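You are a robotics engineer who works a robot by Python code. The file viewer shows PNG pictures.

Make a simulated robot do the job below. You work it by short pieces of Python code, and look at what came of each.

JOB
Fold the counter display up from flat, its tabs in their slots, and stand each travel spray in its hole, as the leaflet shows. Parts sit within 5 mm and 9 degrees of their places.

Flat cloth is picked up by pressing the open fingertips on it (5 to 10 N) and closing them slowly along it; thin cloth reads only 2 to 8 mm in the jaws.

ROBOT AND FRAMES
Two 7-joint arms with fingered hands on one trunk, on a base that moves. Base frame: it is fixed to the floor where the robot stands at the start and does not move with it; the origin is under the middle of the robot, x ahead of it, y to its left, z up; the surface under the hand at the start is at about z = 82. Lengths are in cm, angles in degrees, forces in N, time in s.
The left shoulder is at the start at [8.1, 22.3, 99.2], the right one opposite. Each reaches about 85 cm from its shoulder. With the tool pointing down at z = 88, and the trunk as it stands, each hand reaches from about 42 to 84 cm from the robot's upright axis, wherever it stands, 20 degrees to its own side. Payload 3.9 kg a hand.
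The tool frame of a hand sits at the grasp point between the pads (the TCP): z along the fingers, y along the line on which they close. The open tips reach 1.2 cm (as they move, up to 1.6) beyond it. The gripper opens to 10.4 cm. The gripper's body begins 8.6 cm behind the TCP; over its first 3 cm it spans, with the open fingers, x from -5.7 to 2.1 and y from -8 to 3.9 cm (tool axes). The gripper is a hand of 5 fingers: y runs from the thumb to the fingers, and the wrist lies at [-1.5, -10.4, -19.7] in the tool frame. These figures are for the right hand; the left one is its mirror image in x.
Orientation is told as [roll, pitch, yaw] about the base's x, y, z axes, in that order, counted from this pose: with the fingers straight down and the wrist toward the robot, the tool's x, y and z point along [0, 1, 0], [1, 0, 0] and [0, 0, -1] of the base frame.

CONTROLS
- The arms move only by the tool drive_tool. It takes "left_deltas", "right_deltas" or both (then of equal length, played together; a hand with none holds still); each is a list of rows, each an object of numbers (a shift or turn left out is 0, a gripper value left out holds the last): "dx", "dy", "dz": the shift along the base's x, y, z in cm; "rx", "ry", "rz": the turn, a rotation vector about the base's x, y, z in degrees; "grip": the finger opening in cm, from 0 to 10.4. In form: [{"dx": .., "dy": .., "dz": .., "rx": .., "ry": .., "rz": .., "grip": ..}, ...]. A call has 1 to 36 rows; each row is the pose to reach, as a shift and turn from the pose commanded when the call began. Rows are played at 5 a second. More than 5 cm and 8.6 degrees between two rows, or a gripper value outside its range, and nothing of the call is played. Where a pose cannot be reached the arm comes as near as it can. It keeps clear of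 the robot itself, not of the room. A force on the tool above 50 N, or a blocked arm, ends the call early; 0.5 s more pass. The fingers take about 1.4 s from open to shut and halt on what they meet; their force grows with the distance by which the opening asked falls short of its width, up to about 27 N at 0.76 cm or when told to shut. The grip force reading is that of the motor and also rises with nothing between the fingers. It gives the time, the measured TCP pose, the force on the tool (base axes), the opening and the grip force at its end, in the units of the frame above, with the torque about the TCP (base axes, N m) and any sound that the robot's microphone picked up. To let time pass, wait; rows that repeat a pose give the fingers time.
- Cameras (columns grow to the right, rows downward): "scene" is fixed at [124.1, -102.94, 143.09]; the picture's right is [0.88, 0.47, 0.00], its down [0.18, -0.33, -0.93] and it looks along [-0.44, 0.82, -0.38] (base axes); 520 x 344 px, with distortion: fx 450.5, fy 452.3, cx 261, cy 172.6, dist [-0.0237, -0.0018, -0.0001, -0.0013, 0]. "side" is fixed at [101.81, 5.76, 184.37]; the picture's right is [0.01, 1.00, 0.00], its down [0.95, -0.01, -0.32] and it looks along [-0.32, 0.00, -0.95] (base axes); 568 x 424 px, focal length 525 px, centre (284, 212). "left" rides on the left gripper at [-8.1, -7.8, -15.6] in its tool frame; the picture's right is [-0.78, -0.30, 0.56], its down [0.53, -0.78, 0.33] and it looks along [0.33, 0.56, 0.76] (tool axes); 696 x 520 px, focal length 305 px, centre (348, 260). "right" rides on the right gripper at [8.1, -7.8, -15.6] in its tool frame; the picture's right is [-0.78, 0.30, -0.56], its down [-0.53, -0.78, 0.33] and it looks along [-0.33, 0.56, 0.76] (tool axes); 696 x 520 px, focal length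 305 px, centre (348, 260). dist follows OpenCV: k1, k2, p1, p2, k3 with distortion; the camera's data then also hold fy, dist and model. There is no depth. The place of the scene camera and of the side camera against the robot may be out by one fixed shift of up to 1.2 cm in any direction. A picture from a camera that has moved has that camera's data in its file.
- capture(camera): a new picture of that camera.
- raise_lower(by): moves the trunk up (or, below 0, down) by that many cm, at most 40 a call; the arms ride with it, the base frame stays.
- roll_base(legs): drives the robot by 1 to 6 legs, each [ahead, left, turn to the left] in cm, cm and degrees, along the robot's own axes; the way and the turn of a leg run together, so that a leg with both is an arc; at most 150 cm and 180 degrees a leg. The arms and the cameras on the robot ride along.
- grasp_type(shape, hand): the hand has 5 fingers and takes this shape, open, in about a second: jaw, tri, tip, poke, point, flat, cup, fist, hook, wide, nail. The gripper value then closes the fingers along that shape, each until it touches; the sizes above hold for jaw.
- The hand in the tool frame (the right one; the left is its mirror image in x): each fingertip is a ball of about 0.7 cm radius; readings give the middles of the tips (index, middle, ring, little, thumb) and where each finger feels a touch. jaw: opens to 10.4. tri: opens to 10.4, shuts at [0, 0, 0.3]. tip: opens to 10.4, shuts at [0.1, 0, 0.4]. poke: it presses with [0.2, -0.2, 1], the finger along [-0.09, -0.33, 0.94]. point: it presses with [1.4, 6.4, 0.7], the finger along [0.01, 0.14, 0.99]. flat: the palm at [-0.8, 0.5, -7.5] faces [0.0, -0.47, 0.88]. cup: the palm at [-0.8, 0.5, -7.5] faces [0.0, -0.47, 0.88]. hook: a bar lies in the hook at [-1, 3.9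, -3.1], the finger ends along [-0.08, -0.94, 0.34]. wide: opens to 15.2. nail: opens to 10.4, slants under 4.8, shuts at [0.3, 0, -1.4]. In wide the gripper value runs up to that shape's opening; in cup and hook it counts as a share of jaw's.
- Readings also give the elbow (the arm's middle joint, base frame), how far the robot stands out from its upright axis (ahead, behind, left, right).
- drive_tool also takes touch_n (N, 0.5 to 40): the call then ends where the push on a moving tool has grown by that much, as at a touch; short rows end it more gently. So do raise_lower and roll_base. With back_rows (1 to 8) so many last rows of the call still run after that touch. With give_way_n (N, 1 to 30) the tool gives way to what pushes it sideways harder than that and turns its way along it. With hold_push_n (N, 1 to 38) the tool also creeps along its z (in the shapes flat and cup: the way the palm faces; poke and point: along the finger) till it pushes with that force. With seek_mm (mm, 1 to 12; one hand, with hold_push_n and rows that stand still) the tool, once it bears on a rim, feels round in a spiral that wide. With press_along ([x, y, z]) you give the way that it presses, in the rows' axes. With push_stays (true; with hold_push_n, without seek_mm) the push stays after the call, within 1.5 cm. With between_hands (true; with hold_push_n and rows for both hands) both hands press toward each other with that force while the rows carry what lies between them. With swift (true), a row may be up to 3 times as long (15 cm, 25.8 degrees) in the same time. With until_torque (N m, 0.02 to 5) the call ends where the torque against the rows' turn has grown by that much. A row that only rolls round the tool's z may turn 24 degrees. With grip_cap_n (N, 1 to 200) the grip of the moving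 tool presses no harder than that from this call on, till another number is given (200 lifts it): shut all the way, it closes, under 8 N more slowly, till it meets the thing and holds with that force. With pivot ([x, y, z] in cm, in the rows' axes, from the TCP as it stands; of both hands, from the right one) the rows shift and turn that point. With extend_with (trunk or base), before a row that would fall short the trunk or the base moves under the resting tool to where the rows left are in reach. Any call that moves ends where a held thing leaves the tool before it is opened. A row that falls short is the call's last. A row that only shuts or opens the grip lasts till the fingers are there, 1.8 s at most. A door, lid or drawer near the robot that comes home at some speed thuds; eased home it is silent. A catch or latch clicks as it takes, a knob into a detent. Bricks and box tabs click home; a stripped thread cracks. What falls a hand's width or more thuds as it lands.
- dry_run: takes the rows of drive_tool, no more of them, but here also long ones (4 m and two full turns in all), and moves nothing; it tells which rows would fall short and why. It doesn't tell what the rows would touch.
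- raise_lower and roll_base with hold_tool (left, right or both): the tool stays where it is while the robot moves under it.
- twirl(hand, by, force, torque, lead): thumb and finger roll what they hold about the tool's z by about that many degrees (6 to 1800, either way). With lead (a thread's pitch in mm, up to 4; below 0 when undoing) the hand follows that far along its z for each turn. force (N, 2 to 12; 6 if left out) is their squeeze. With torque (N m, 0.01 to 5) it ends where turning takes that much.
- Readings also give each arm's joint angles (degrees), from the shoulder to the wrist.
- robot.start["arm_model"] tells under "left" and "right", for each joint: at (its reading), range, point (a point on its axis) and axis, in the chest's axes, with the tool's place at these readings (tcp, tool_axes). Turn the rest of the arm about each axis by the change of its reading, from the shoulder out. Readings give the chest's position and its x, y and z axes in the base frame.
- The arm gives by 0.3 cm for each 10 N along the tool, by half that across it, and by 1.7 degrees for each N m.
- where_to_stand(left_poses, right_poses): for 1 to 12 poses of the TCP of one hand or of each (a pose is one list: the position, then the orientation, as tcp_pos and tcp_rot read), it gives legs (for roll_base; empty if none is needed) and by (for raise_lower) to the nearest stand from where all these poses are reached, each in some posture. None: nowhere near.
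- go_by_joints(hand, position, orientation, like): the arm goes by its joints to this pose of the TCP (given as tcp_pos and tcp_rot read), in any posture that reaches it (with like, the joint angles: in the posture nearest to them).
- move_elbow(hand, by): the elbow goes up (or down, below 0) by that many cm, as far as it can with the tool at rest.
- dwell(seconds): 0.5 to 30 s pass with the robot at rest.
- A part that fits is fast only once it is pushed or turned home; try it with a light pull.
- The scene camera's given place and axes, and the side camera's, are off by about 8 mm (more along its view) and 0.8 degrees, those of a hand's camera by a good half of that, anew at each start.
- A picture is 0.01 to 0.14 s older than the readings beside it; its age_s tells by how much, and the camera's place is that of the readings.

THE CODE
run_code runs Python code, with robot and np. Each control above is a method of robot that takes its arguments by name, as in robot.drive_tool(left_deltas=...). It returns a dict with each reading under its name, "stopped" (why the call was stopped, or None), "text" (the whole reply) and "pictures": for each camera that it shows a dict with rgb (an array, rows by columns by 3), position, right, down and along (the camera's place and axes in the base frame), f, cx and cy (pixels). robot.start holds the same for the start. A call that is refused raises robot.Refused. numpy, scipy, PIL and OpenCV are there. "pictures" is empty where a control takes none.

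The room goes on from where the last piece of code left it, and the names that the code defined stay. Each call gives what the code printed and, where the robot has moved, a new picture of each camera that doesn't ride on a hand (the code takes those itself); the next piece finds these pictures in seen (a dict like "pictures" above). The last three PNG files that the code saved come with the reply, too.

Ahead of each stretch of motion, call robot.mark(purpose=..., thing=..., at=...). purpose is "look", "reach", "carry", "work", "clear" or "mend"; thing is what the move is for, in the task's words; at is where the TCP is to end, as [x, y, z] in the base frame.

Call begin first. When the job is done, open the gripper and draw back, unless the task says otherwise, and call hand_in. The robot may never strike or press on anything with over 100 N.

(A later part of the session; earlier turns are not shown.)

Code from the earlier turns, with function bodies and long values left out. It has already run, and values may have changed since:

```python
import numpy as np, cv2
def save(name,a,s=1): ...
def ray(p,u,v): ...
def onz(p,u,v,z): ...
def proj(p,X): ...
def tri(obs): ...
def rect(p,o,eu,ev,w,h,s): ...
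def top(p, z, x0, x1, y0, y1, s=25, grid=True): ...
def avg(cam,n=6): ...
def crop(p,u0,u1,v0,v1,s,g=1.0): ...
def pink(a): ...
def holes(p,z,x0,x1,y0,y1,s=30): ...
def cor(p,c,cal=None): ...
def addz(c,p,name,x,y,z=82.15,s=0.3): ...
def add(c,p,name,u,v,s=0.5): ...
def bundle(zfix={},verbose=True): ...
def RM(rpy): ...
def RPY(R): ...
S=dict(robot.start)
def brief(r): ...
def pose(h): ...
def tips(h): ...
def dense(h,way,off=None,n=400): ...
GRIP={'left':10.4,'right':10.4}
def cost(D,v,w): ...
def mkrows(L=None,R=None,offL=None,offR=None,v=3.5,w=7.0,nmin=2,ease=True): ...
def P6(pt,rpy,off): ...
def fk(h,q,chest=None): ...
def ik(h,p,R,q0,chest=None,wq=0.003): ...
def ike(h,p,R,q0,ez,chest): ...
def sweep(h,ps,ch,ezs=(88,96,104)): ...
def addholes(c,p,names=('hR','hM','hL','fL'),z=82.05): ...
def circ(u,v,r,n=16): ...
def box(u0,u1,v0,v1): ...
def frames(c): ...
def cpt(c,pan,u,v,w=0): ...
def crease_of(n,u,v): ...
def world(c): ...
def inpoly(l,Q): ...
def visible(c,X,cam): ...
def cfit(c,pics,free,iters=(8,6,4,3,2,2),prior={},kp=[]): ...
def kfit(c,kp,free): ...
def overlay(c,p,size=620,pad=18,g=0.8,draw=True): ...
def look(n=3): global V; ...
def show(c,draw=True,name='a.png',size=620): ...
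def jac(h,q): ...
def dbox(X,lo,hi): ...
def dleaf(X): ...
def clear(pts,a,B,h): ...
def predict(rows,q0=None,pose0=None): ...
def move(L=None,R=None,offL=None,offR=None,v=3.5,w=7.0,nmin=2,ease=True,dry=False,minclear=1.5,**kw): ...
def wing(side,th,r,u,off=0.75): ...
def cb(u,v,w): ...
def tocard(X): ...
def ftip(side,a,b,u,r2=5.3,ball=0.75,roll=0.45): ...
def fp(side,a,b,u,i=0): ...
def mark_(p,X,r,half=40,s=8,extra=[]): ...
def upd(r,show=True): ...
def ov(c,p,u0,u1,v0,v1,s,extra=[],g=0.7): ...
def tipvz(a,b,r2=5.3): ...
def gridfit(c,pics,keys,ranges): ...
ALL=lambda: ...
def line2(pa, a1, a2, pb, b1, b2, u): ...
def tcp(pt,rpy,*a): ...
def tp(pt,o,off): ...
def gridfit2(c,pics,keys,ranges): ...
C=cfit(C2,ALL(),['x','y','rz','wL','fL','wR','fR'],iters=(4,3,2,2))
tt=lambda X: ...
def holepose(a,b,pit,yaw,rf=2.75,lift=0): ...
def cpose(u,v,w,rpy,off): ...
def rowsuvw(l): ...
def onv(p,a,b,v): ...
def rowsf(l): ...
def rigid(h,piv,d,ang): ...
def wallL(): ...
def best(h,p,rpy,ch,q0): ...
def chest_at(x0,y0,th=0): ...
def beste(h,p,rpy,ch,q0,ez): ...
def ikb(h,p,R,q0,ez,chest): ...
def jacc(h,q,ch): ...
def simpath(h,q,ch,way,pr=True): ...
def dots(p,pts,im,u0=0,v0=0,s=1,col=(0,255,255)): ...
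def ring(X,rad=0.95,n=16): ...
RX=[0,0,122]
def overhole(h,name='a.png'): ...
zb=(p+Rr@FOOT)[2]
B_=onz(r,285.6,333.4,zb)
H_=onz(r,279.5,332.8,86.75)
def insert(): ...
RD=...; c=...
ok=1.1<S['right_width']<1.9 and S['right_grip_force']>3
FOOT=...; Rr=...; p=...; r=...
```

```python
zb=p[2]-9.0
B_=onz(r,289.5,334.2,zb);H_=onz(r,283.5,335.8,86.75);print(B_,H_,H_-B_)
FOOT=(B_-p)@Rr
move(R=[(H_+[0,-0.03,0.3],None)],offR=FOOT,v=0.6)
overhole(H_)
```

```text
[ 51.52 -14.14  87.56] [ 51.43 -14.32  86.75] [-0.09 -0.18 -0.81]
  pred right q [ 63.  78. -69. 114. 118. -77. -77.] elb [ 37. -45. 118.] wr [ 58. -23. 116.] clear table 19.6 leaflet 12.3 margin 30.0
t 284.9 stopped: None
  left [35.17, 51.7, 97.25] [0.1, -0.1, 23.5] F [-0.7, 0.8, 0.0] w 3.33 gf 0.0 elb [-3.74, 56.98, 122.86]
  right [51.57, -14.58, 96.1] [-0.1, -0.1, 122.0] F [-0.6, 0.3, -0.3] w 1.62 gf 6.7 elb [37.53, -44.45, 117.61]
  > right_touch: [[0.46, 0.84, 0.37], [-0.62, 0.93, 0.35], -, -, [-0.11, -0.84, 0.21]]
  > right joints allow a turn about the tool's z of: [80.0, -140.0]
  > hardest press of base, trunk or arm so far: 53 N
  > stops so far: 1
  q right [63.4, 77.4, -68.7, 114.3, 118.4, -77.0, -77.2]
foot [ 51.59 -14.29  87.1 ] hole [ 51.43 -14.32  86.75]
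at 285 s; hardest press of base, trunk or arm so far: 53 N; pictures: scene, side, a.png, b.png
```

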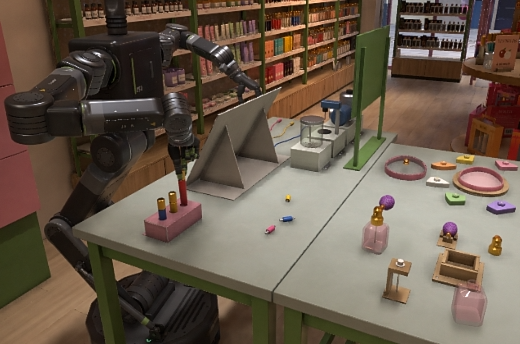

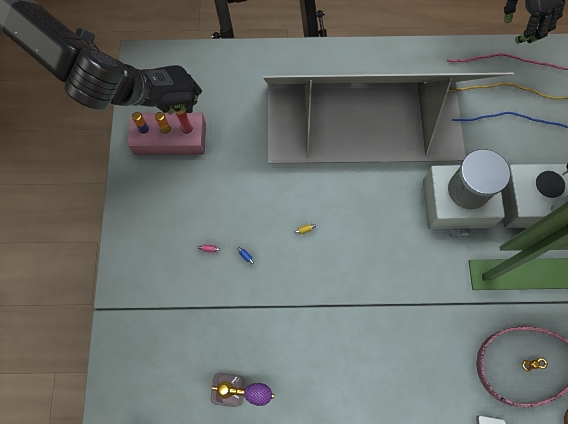

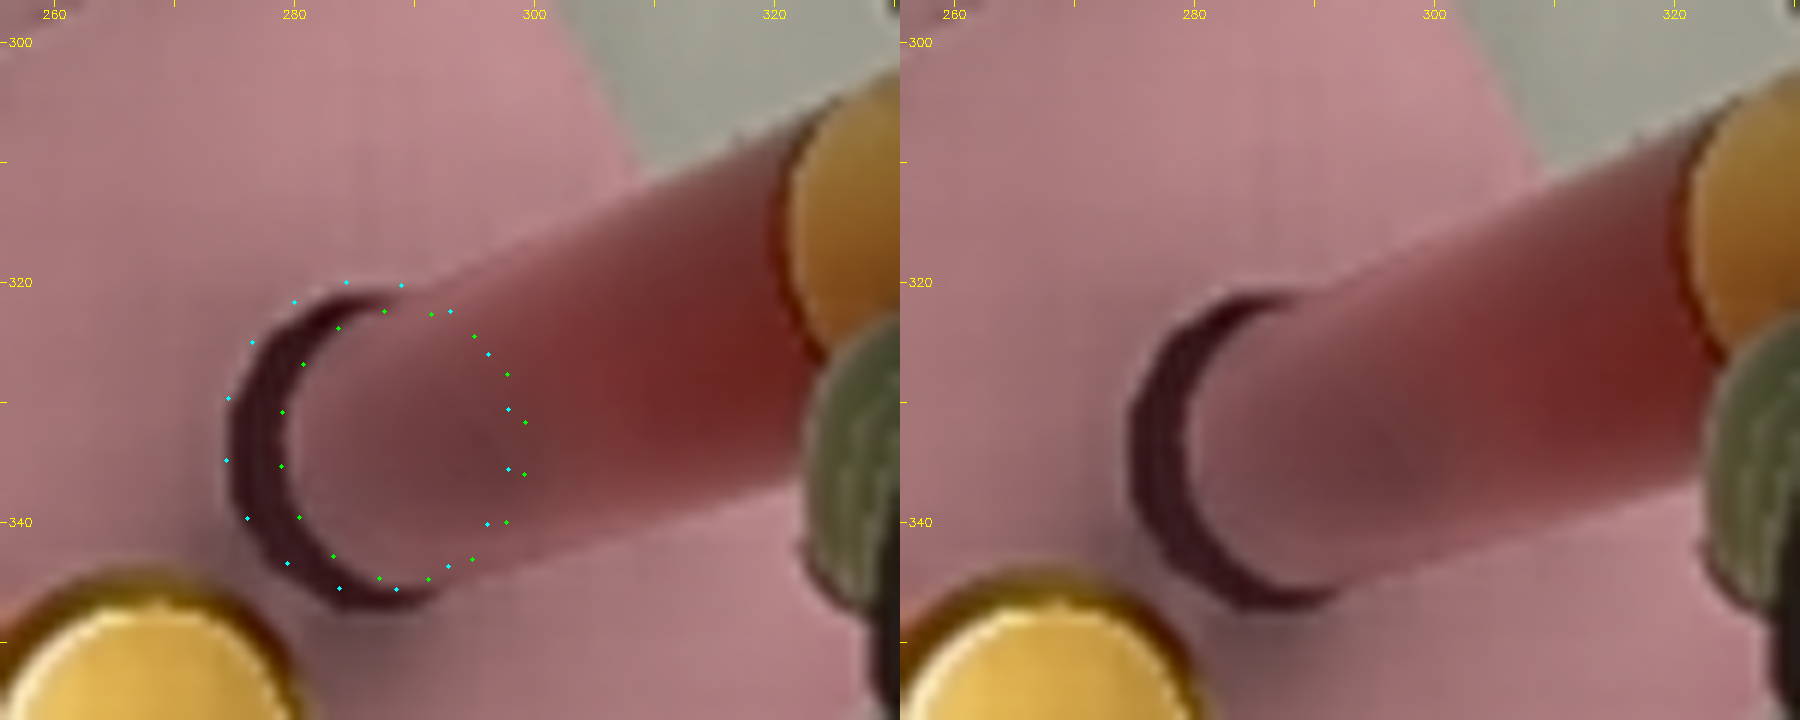

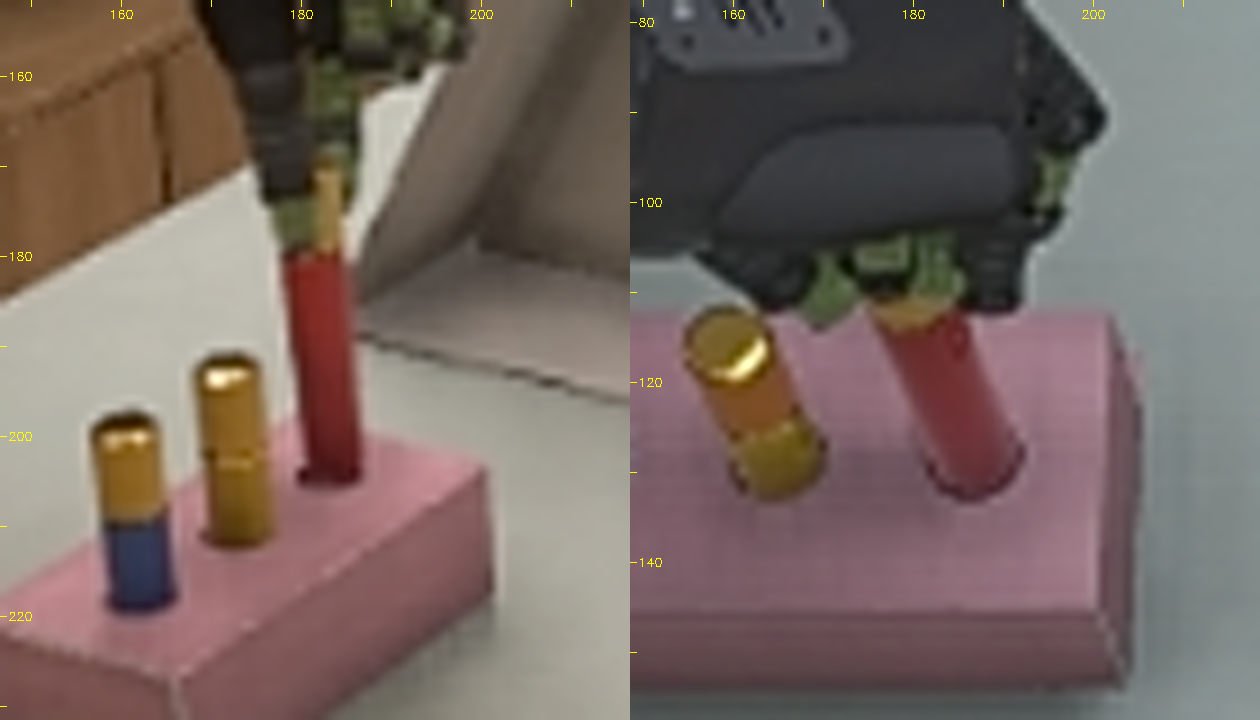

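```python
r=V['right'];dd=onz(r,287.6,334.1,87.1)-onz(r,289.3,334.2,87.1);print(dd)
p,Rr=pose('right');D=(p+Rr@FOOT)[2]-82.1
zs=[0.05,0.25,0.55,1.0,1.5,2.0,2.5,3.0,3.5,4.0]+[D-0.6,D-0.3,D-0.1,D+0.1,D+0.3]
upd(robot.drive_tool(right_deltas=[{'dx':round(float(dd[0]),2),'dy':round(float(dd[1]),2),'dz':-round(float(z),2)} for z in zs],touch_n=3))
p,Rr=pose('right');f=p+Rr@FOOT;print('foot',f.round(2))
overhole(H_)
```

```text
[-0.09 -0.13  0.  ]
t 288.5 stopped: stopped in row 15 (right hand): the force on the tool changed by as much as was asked; the commanded pose now lies on the row's line, as far along as the tool got
  left [35.18, 51.69, 97.24] [0.1, -0.1, 23.5] F [-0.5, 0.2, 0.6] w 3.33 gf 0.1 elb [-3.74, 56.98, 122.86]
  right [51.42, -14.77, 91.24] [-0.1, -0.1, 122.0] F [0.9, -1.0, 0.0] w 1.54 gf 8.7 elb [37.45, -44.11, 116.28]
  > right_touch: [[0.5, 0.89, 0.31], [-0.58, 1.09, 0.37], -, -, [-0.1, -0.78, 0.22]]
  > right joints allow a turn about the tool's z of: [90.0, -140.0]
  > hardest press of base, trunk or arm so far: 53 N
  > stops so far: 1
  > stopped in row 15 (right hand): the force on the tool changed by as much as was asked; the commanded pose now lies on the row's line, as far along as the tool got
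foot [ 51.44 -14.48  82.24]
foot [ 51.44 -14.48  82.24] hole [ 51.43 -14.32  86.75]
at 288 s; hardest press of base, trunk or arm so far: 53 N; pictures: scene, side, a.png, b.png
```

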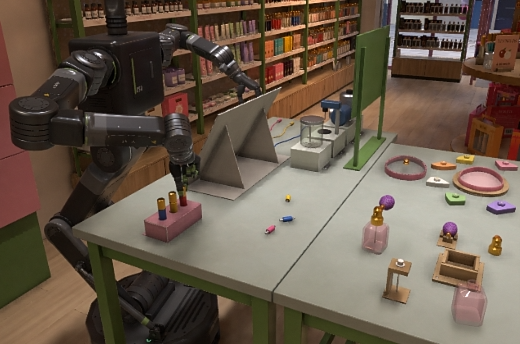

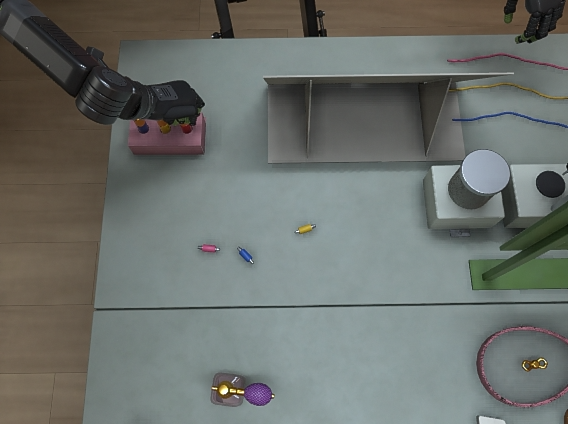

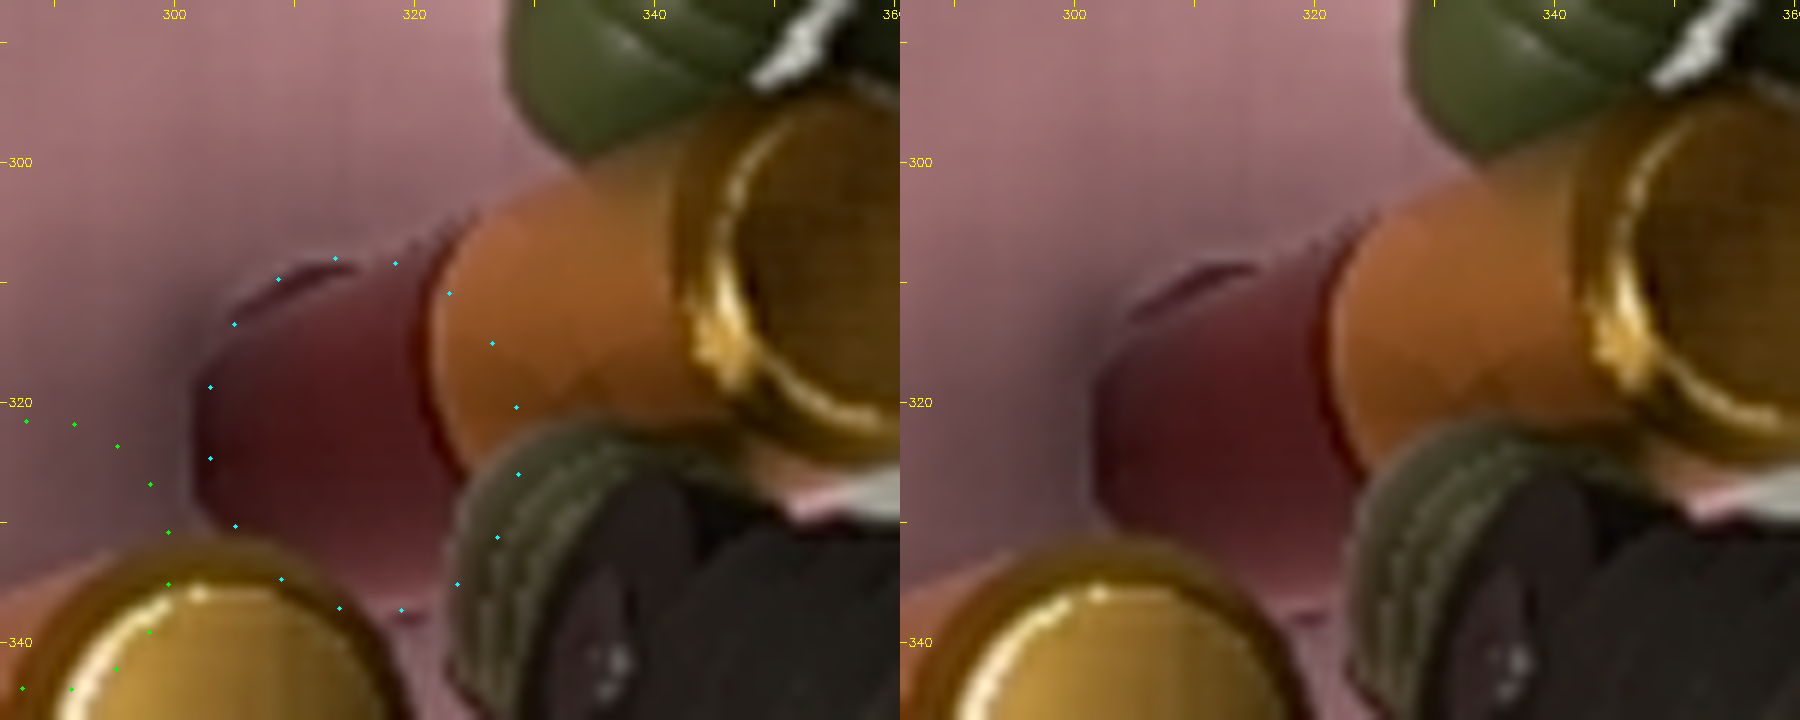

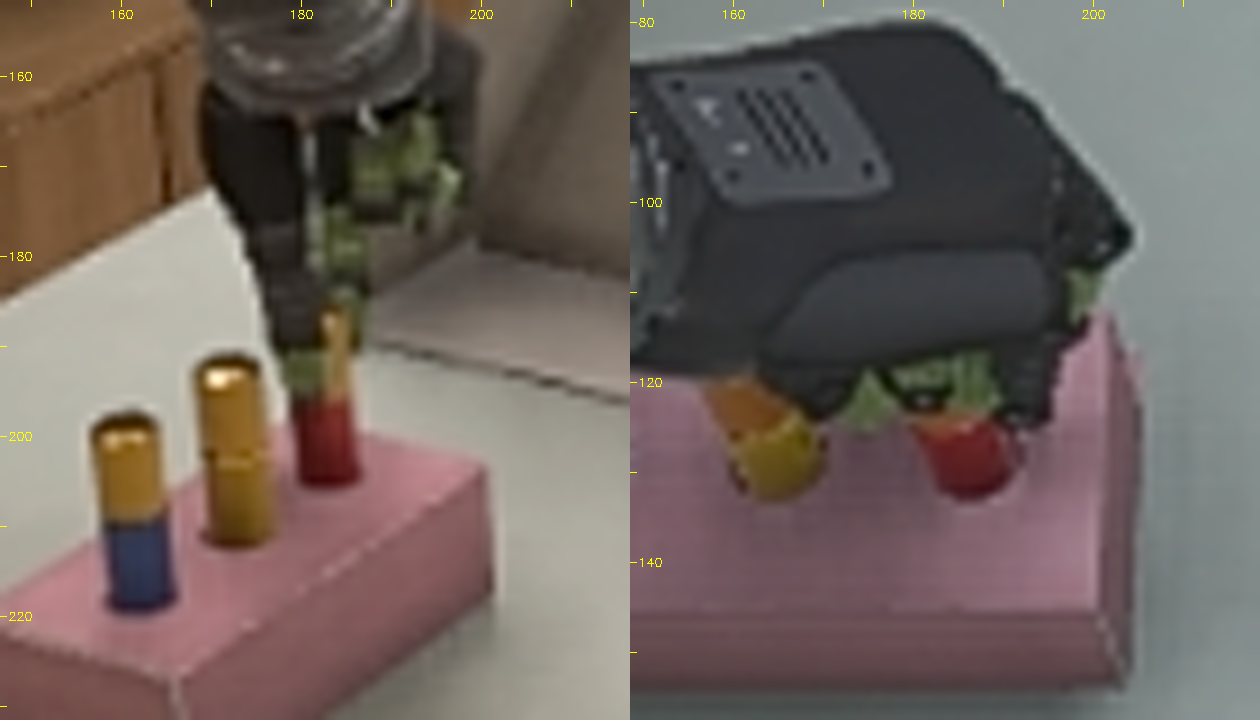

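```python
p,Rr=pose('right')
robot.mark(purpose='clear',thing='red travel spray and the finished display',at=[47,-30,108])
upd(robot.drive_tool(right_deltas=[{'grip':3.4}]));GRIP['right']=3.4
w=[(p+[0,0,3.0],RX,3.6),(p+[0,-0.8,7.5],[0,0,120],5),([47,-30,108],[0,0,105],9)]
rows=mkrows(R=w,v=3);predict(rows);print(robot.dry_run(**rows)['text'][:60])
n=len(rows['right_deltas'])
upd(robot.drive_tool(right_deltas=rows['right_deltas'],left_deltas=[{'grip':round(3.4+5.6*(i+1)/n,2)} for i in range(n)]))
upd(robot.dwell(seconds=2))
look(4)
c=cfit(C,[V['scene'],V['side'],V['right']],['x','y','rz'],iters=(4,3,2,2));c=cfit(c,[V['scene'],V['side'],V['right']],['x','y','rz','wL','wR','back','top','front'],iters=(3,2,2));C.update(c)
o=[]
for k,n_,s in(('scene',42,7),('side',49,6),('right',74,4)):
    q=proj(V[k],cb(-3.6,0,4)).astype(int);o.append(cv2.resize(crop(V[k],max(0,q[0]-n_),q[0]+n_,max(0,q[1]-n_),q[1]+n_,s,0.8),(590,590)))
save('a.png',np.hstack(o));save('b.png',V['right']['rgb'],2)
```

```text
t 290.2 stopped: None
  left [35.17, 51.7, 97.24] [0.1, -0.1, 23.5] F [0.2, 0.2, -0.2] w 3.33 gf 0.0 elb [-3.74, 56.98, 122.86]
  right [51.42, -14.72, 91.23] [-0.1, -0.1, 122.0] F [-0.1, -0.2, -0.5] w 3.53 gf 0.0 elb [37.8, -44.04, 116.21]
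  > left_mean force: [0.09, 0.06, -0.15]
  > right_mean force: [-0.05, -0.04, 0.16]
  > right joints allow a turn about the tool's z of: [90.0, -140.0]
  > hardest press of base, trunk or arm so far: 53 N
  > stops so far: 1
  pred right q [ 71. 107. -62. 112. 135. -91. -82.] elb [ 22. -48. 125.] wr [ 51. -40. 128.] clear table 15.8 leaflet 12.5 margin 24.0
every row is in reach
right fingertips at the last pose, as 
t 293.6 stopped: None
  left [35.28, 51.84, 97.19] [0.1, -0.1, 23.5] F [-0.4, 0.2, 0.2] w 9.1 gf 0.1 elb [-3.51, 56.63, 123.15]
  right [46.92, -30.13, 108.05] [0.1, 0.2, 104.7] F [-0.3, -0.1, -0.9] w 8.94 gf 0.0 elb [22.39, -48.21, 125.06]
  > left joints allow a turn about the tool's z of: [220.0, -110.0]
  > right joints allow a turn about the tool's z of: [100.0, -40.0]
  > hardest press of base, trunk or arm so far: 53 N
  > stops so far: 1
t 295.6 stopped: None
  left [35.27, 51.83, 97.19] [0.1, -0.1, 23.5] F [-0.4, 0.0, -0.7] w 9.1 gf 0.1 elb [-3.51, 56.63, 123.15]
  right [46.92, -30.13, 108.05] [0.1, 0.2, 104.7] F [-0.4, -0.1, 0.3] w 8.94 gf 0.0 elb [22.65, -48.31, 124.55]
  > left_mean force: [-0.15, -0.15, 0.06]
  > right_mean force: [0.01, 0.09, -0.06]
  > hardest press of base, trunk or arm so far: 53 N
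  > stops so far: 1
{'x': 55.02, 'y': -18.8, 'z': 82.1, 'rx': 0.0, 'ry': 0.0, 'rz': -0.34, 'wL': 92.0, 'fL': 86.0, 'wR': 91.0, 'fR': 84.0, 'back': 89.01, 'top': 93.62, 'front': 86.33} n [306, 296, 340] med 0.46
{'x': 55.01, 'y': -18.81, 'z': 82.1, 'rx': 0.0, 'ry': 0.0, 'rz': -0.27, 'wL': 90.02, 'fL': 86.0, 'wR': 91.25, 'fR': 84.0, 'back': 88.58, 'top': 93.32, 'front': 87.41} n [306, 301, 337] med 0.47
at 296 s; hardest press of base, trunk or arm so far: 53 N; pictures: scene, side, a.png, b.png
```

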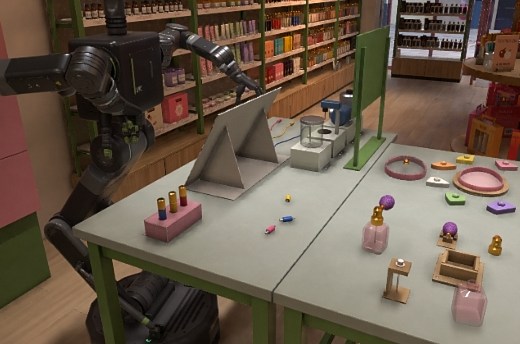

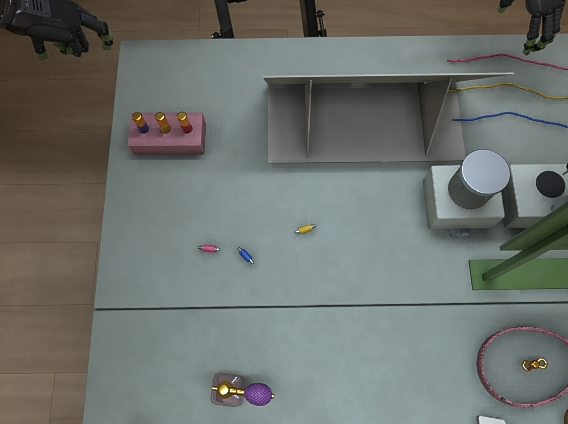

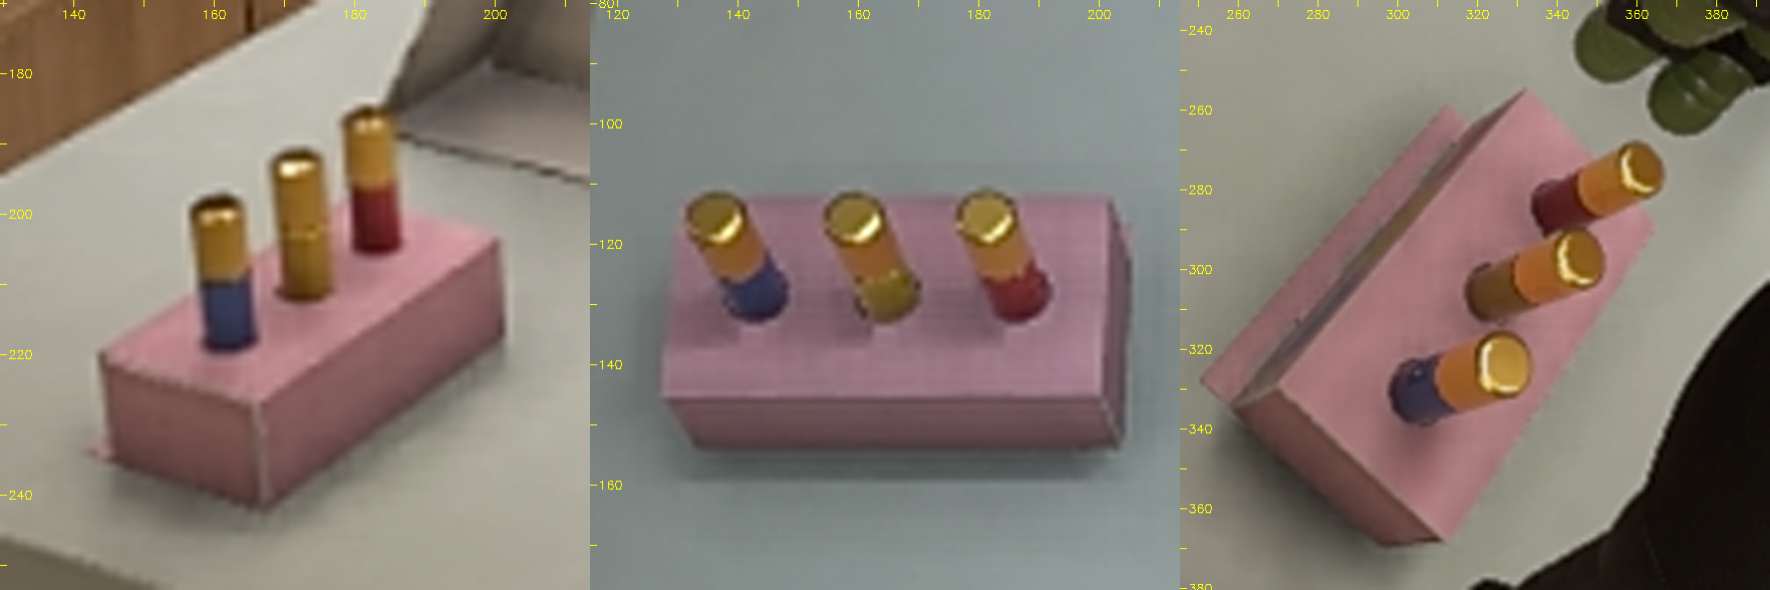

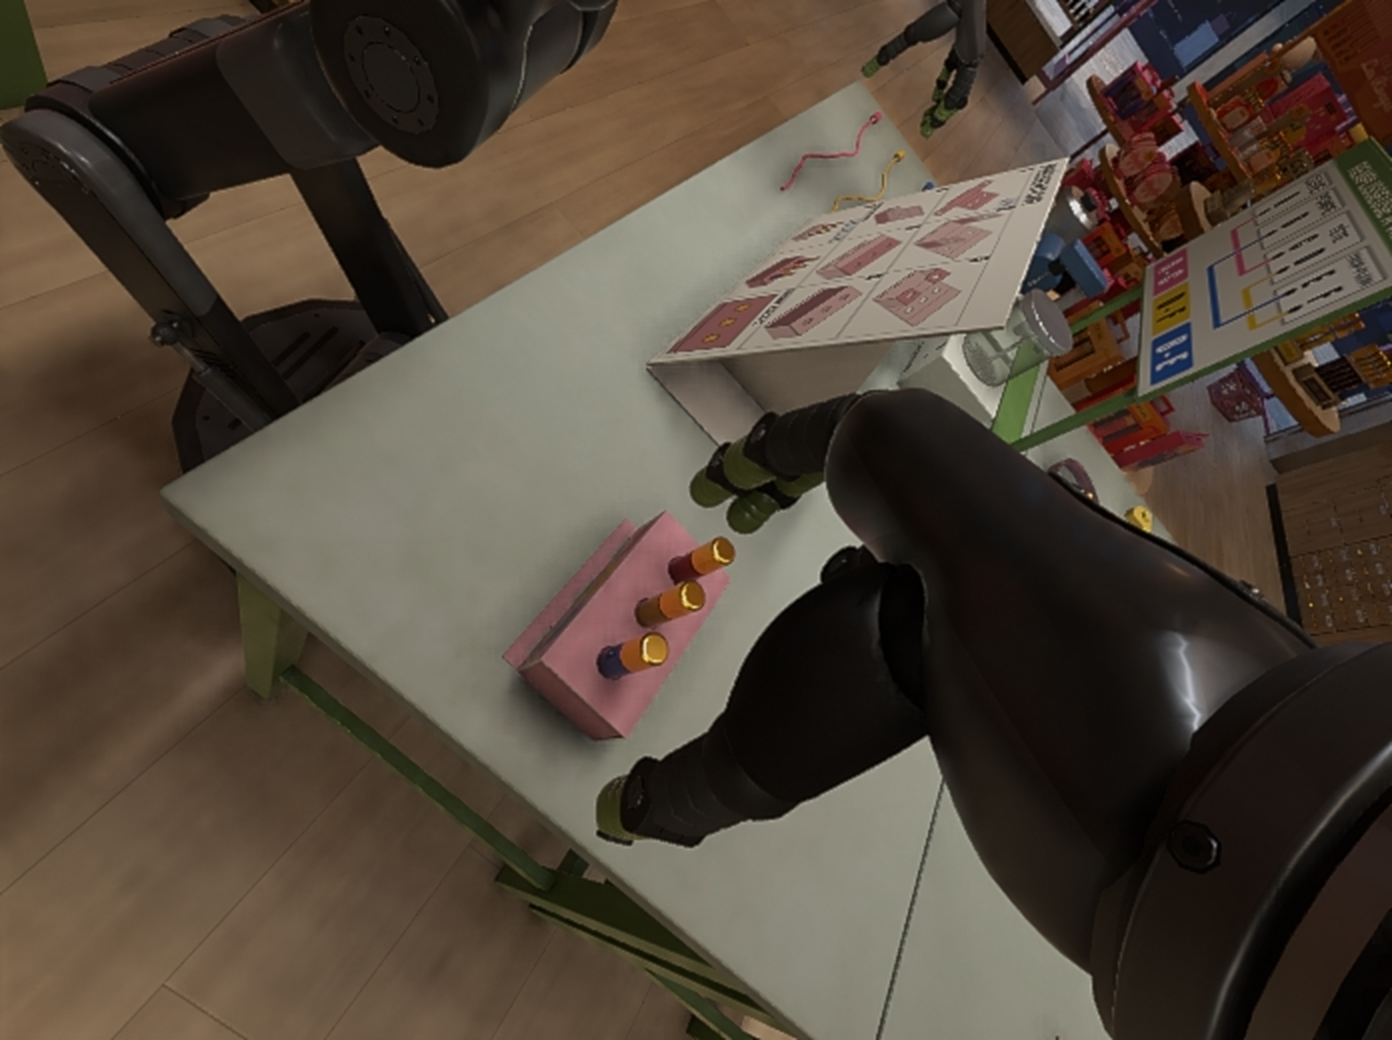

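```python
for nm,v,a,b,c_ in(('blue',-4.5,(160.5,198.8),(136.3,115.0),(327.8,323.2)),('yellow',0,(171.7,192.3),(159.2,115.0),(347,296.3)),('red',4.5,(182,186.2),(181.2,115.0),(361.7,274.6))):
    X,e=tri([(V['scene'],*a),(V['side'],*b),(V['right'],*c_)]);t=tocard(X);h=tocard(cpt(C,'top',8.5,v));d=t-h
    print(nm,'cap top',t.round(2),'offset from hole',d[:2].round(2),'lean deg',round(float(np.degrees(np.arctan2(np.linalg.norm(d[:2]),d[2]))),1),e)
print({k:round(float(v),1) for k,v in C.items()})
p0=robot.start['pictures']
if 'side' in p0:
    save('a.png',np.hstack([p0['side']['rgb'],V['side']['rgb']]),1.4)
```

```text
blue cap top [-3.5  -4.34 10.18] offset from hole [-0.    0.16] lean deg 1.7 [array([-0.1, -0.3]), array([0.3, 0.3]), array([-0.5,  0.4])]
yellow cap top [-3.5   0.21 10.2 ] offset from hole [0.   0.21] lean deg 2.1 [array([-0. , -0.5]), array([0.4, 0.3]), array([-0.9,  0.8])]
red cap top [-3.51  4.53 10.18] offset from hole [-0.01  0.03] lean deg 0.3 [array([-0.3, -0.3]), array([0.4, 0.3]), array([-0.3,  0.5])]
{'x': 55.0, 'y': -18.8, 'z': 82.1, 'rx': 0.0, 'ry': 0.0, 'rz': -0.3, 'wL': 90.0, 'fL': 86.0, 'wR': 91.3, 'fR': 84.0, 'back': 88.6, 'top': 93.3, 'front': 87.4}
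at 296 s; hardest press of base, trunk or arm so far: 53 N; pictures: a.png
```

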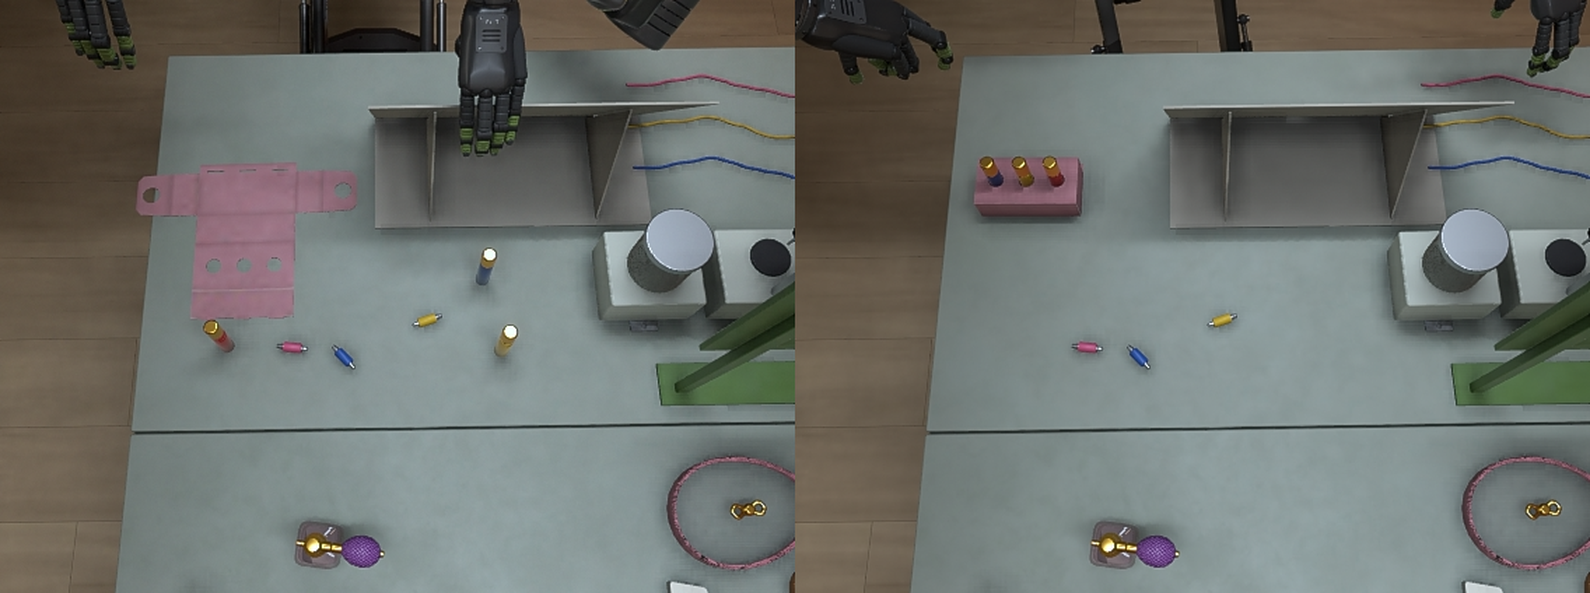

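Request:
hand_in()

```text
Handed in.
```

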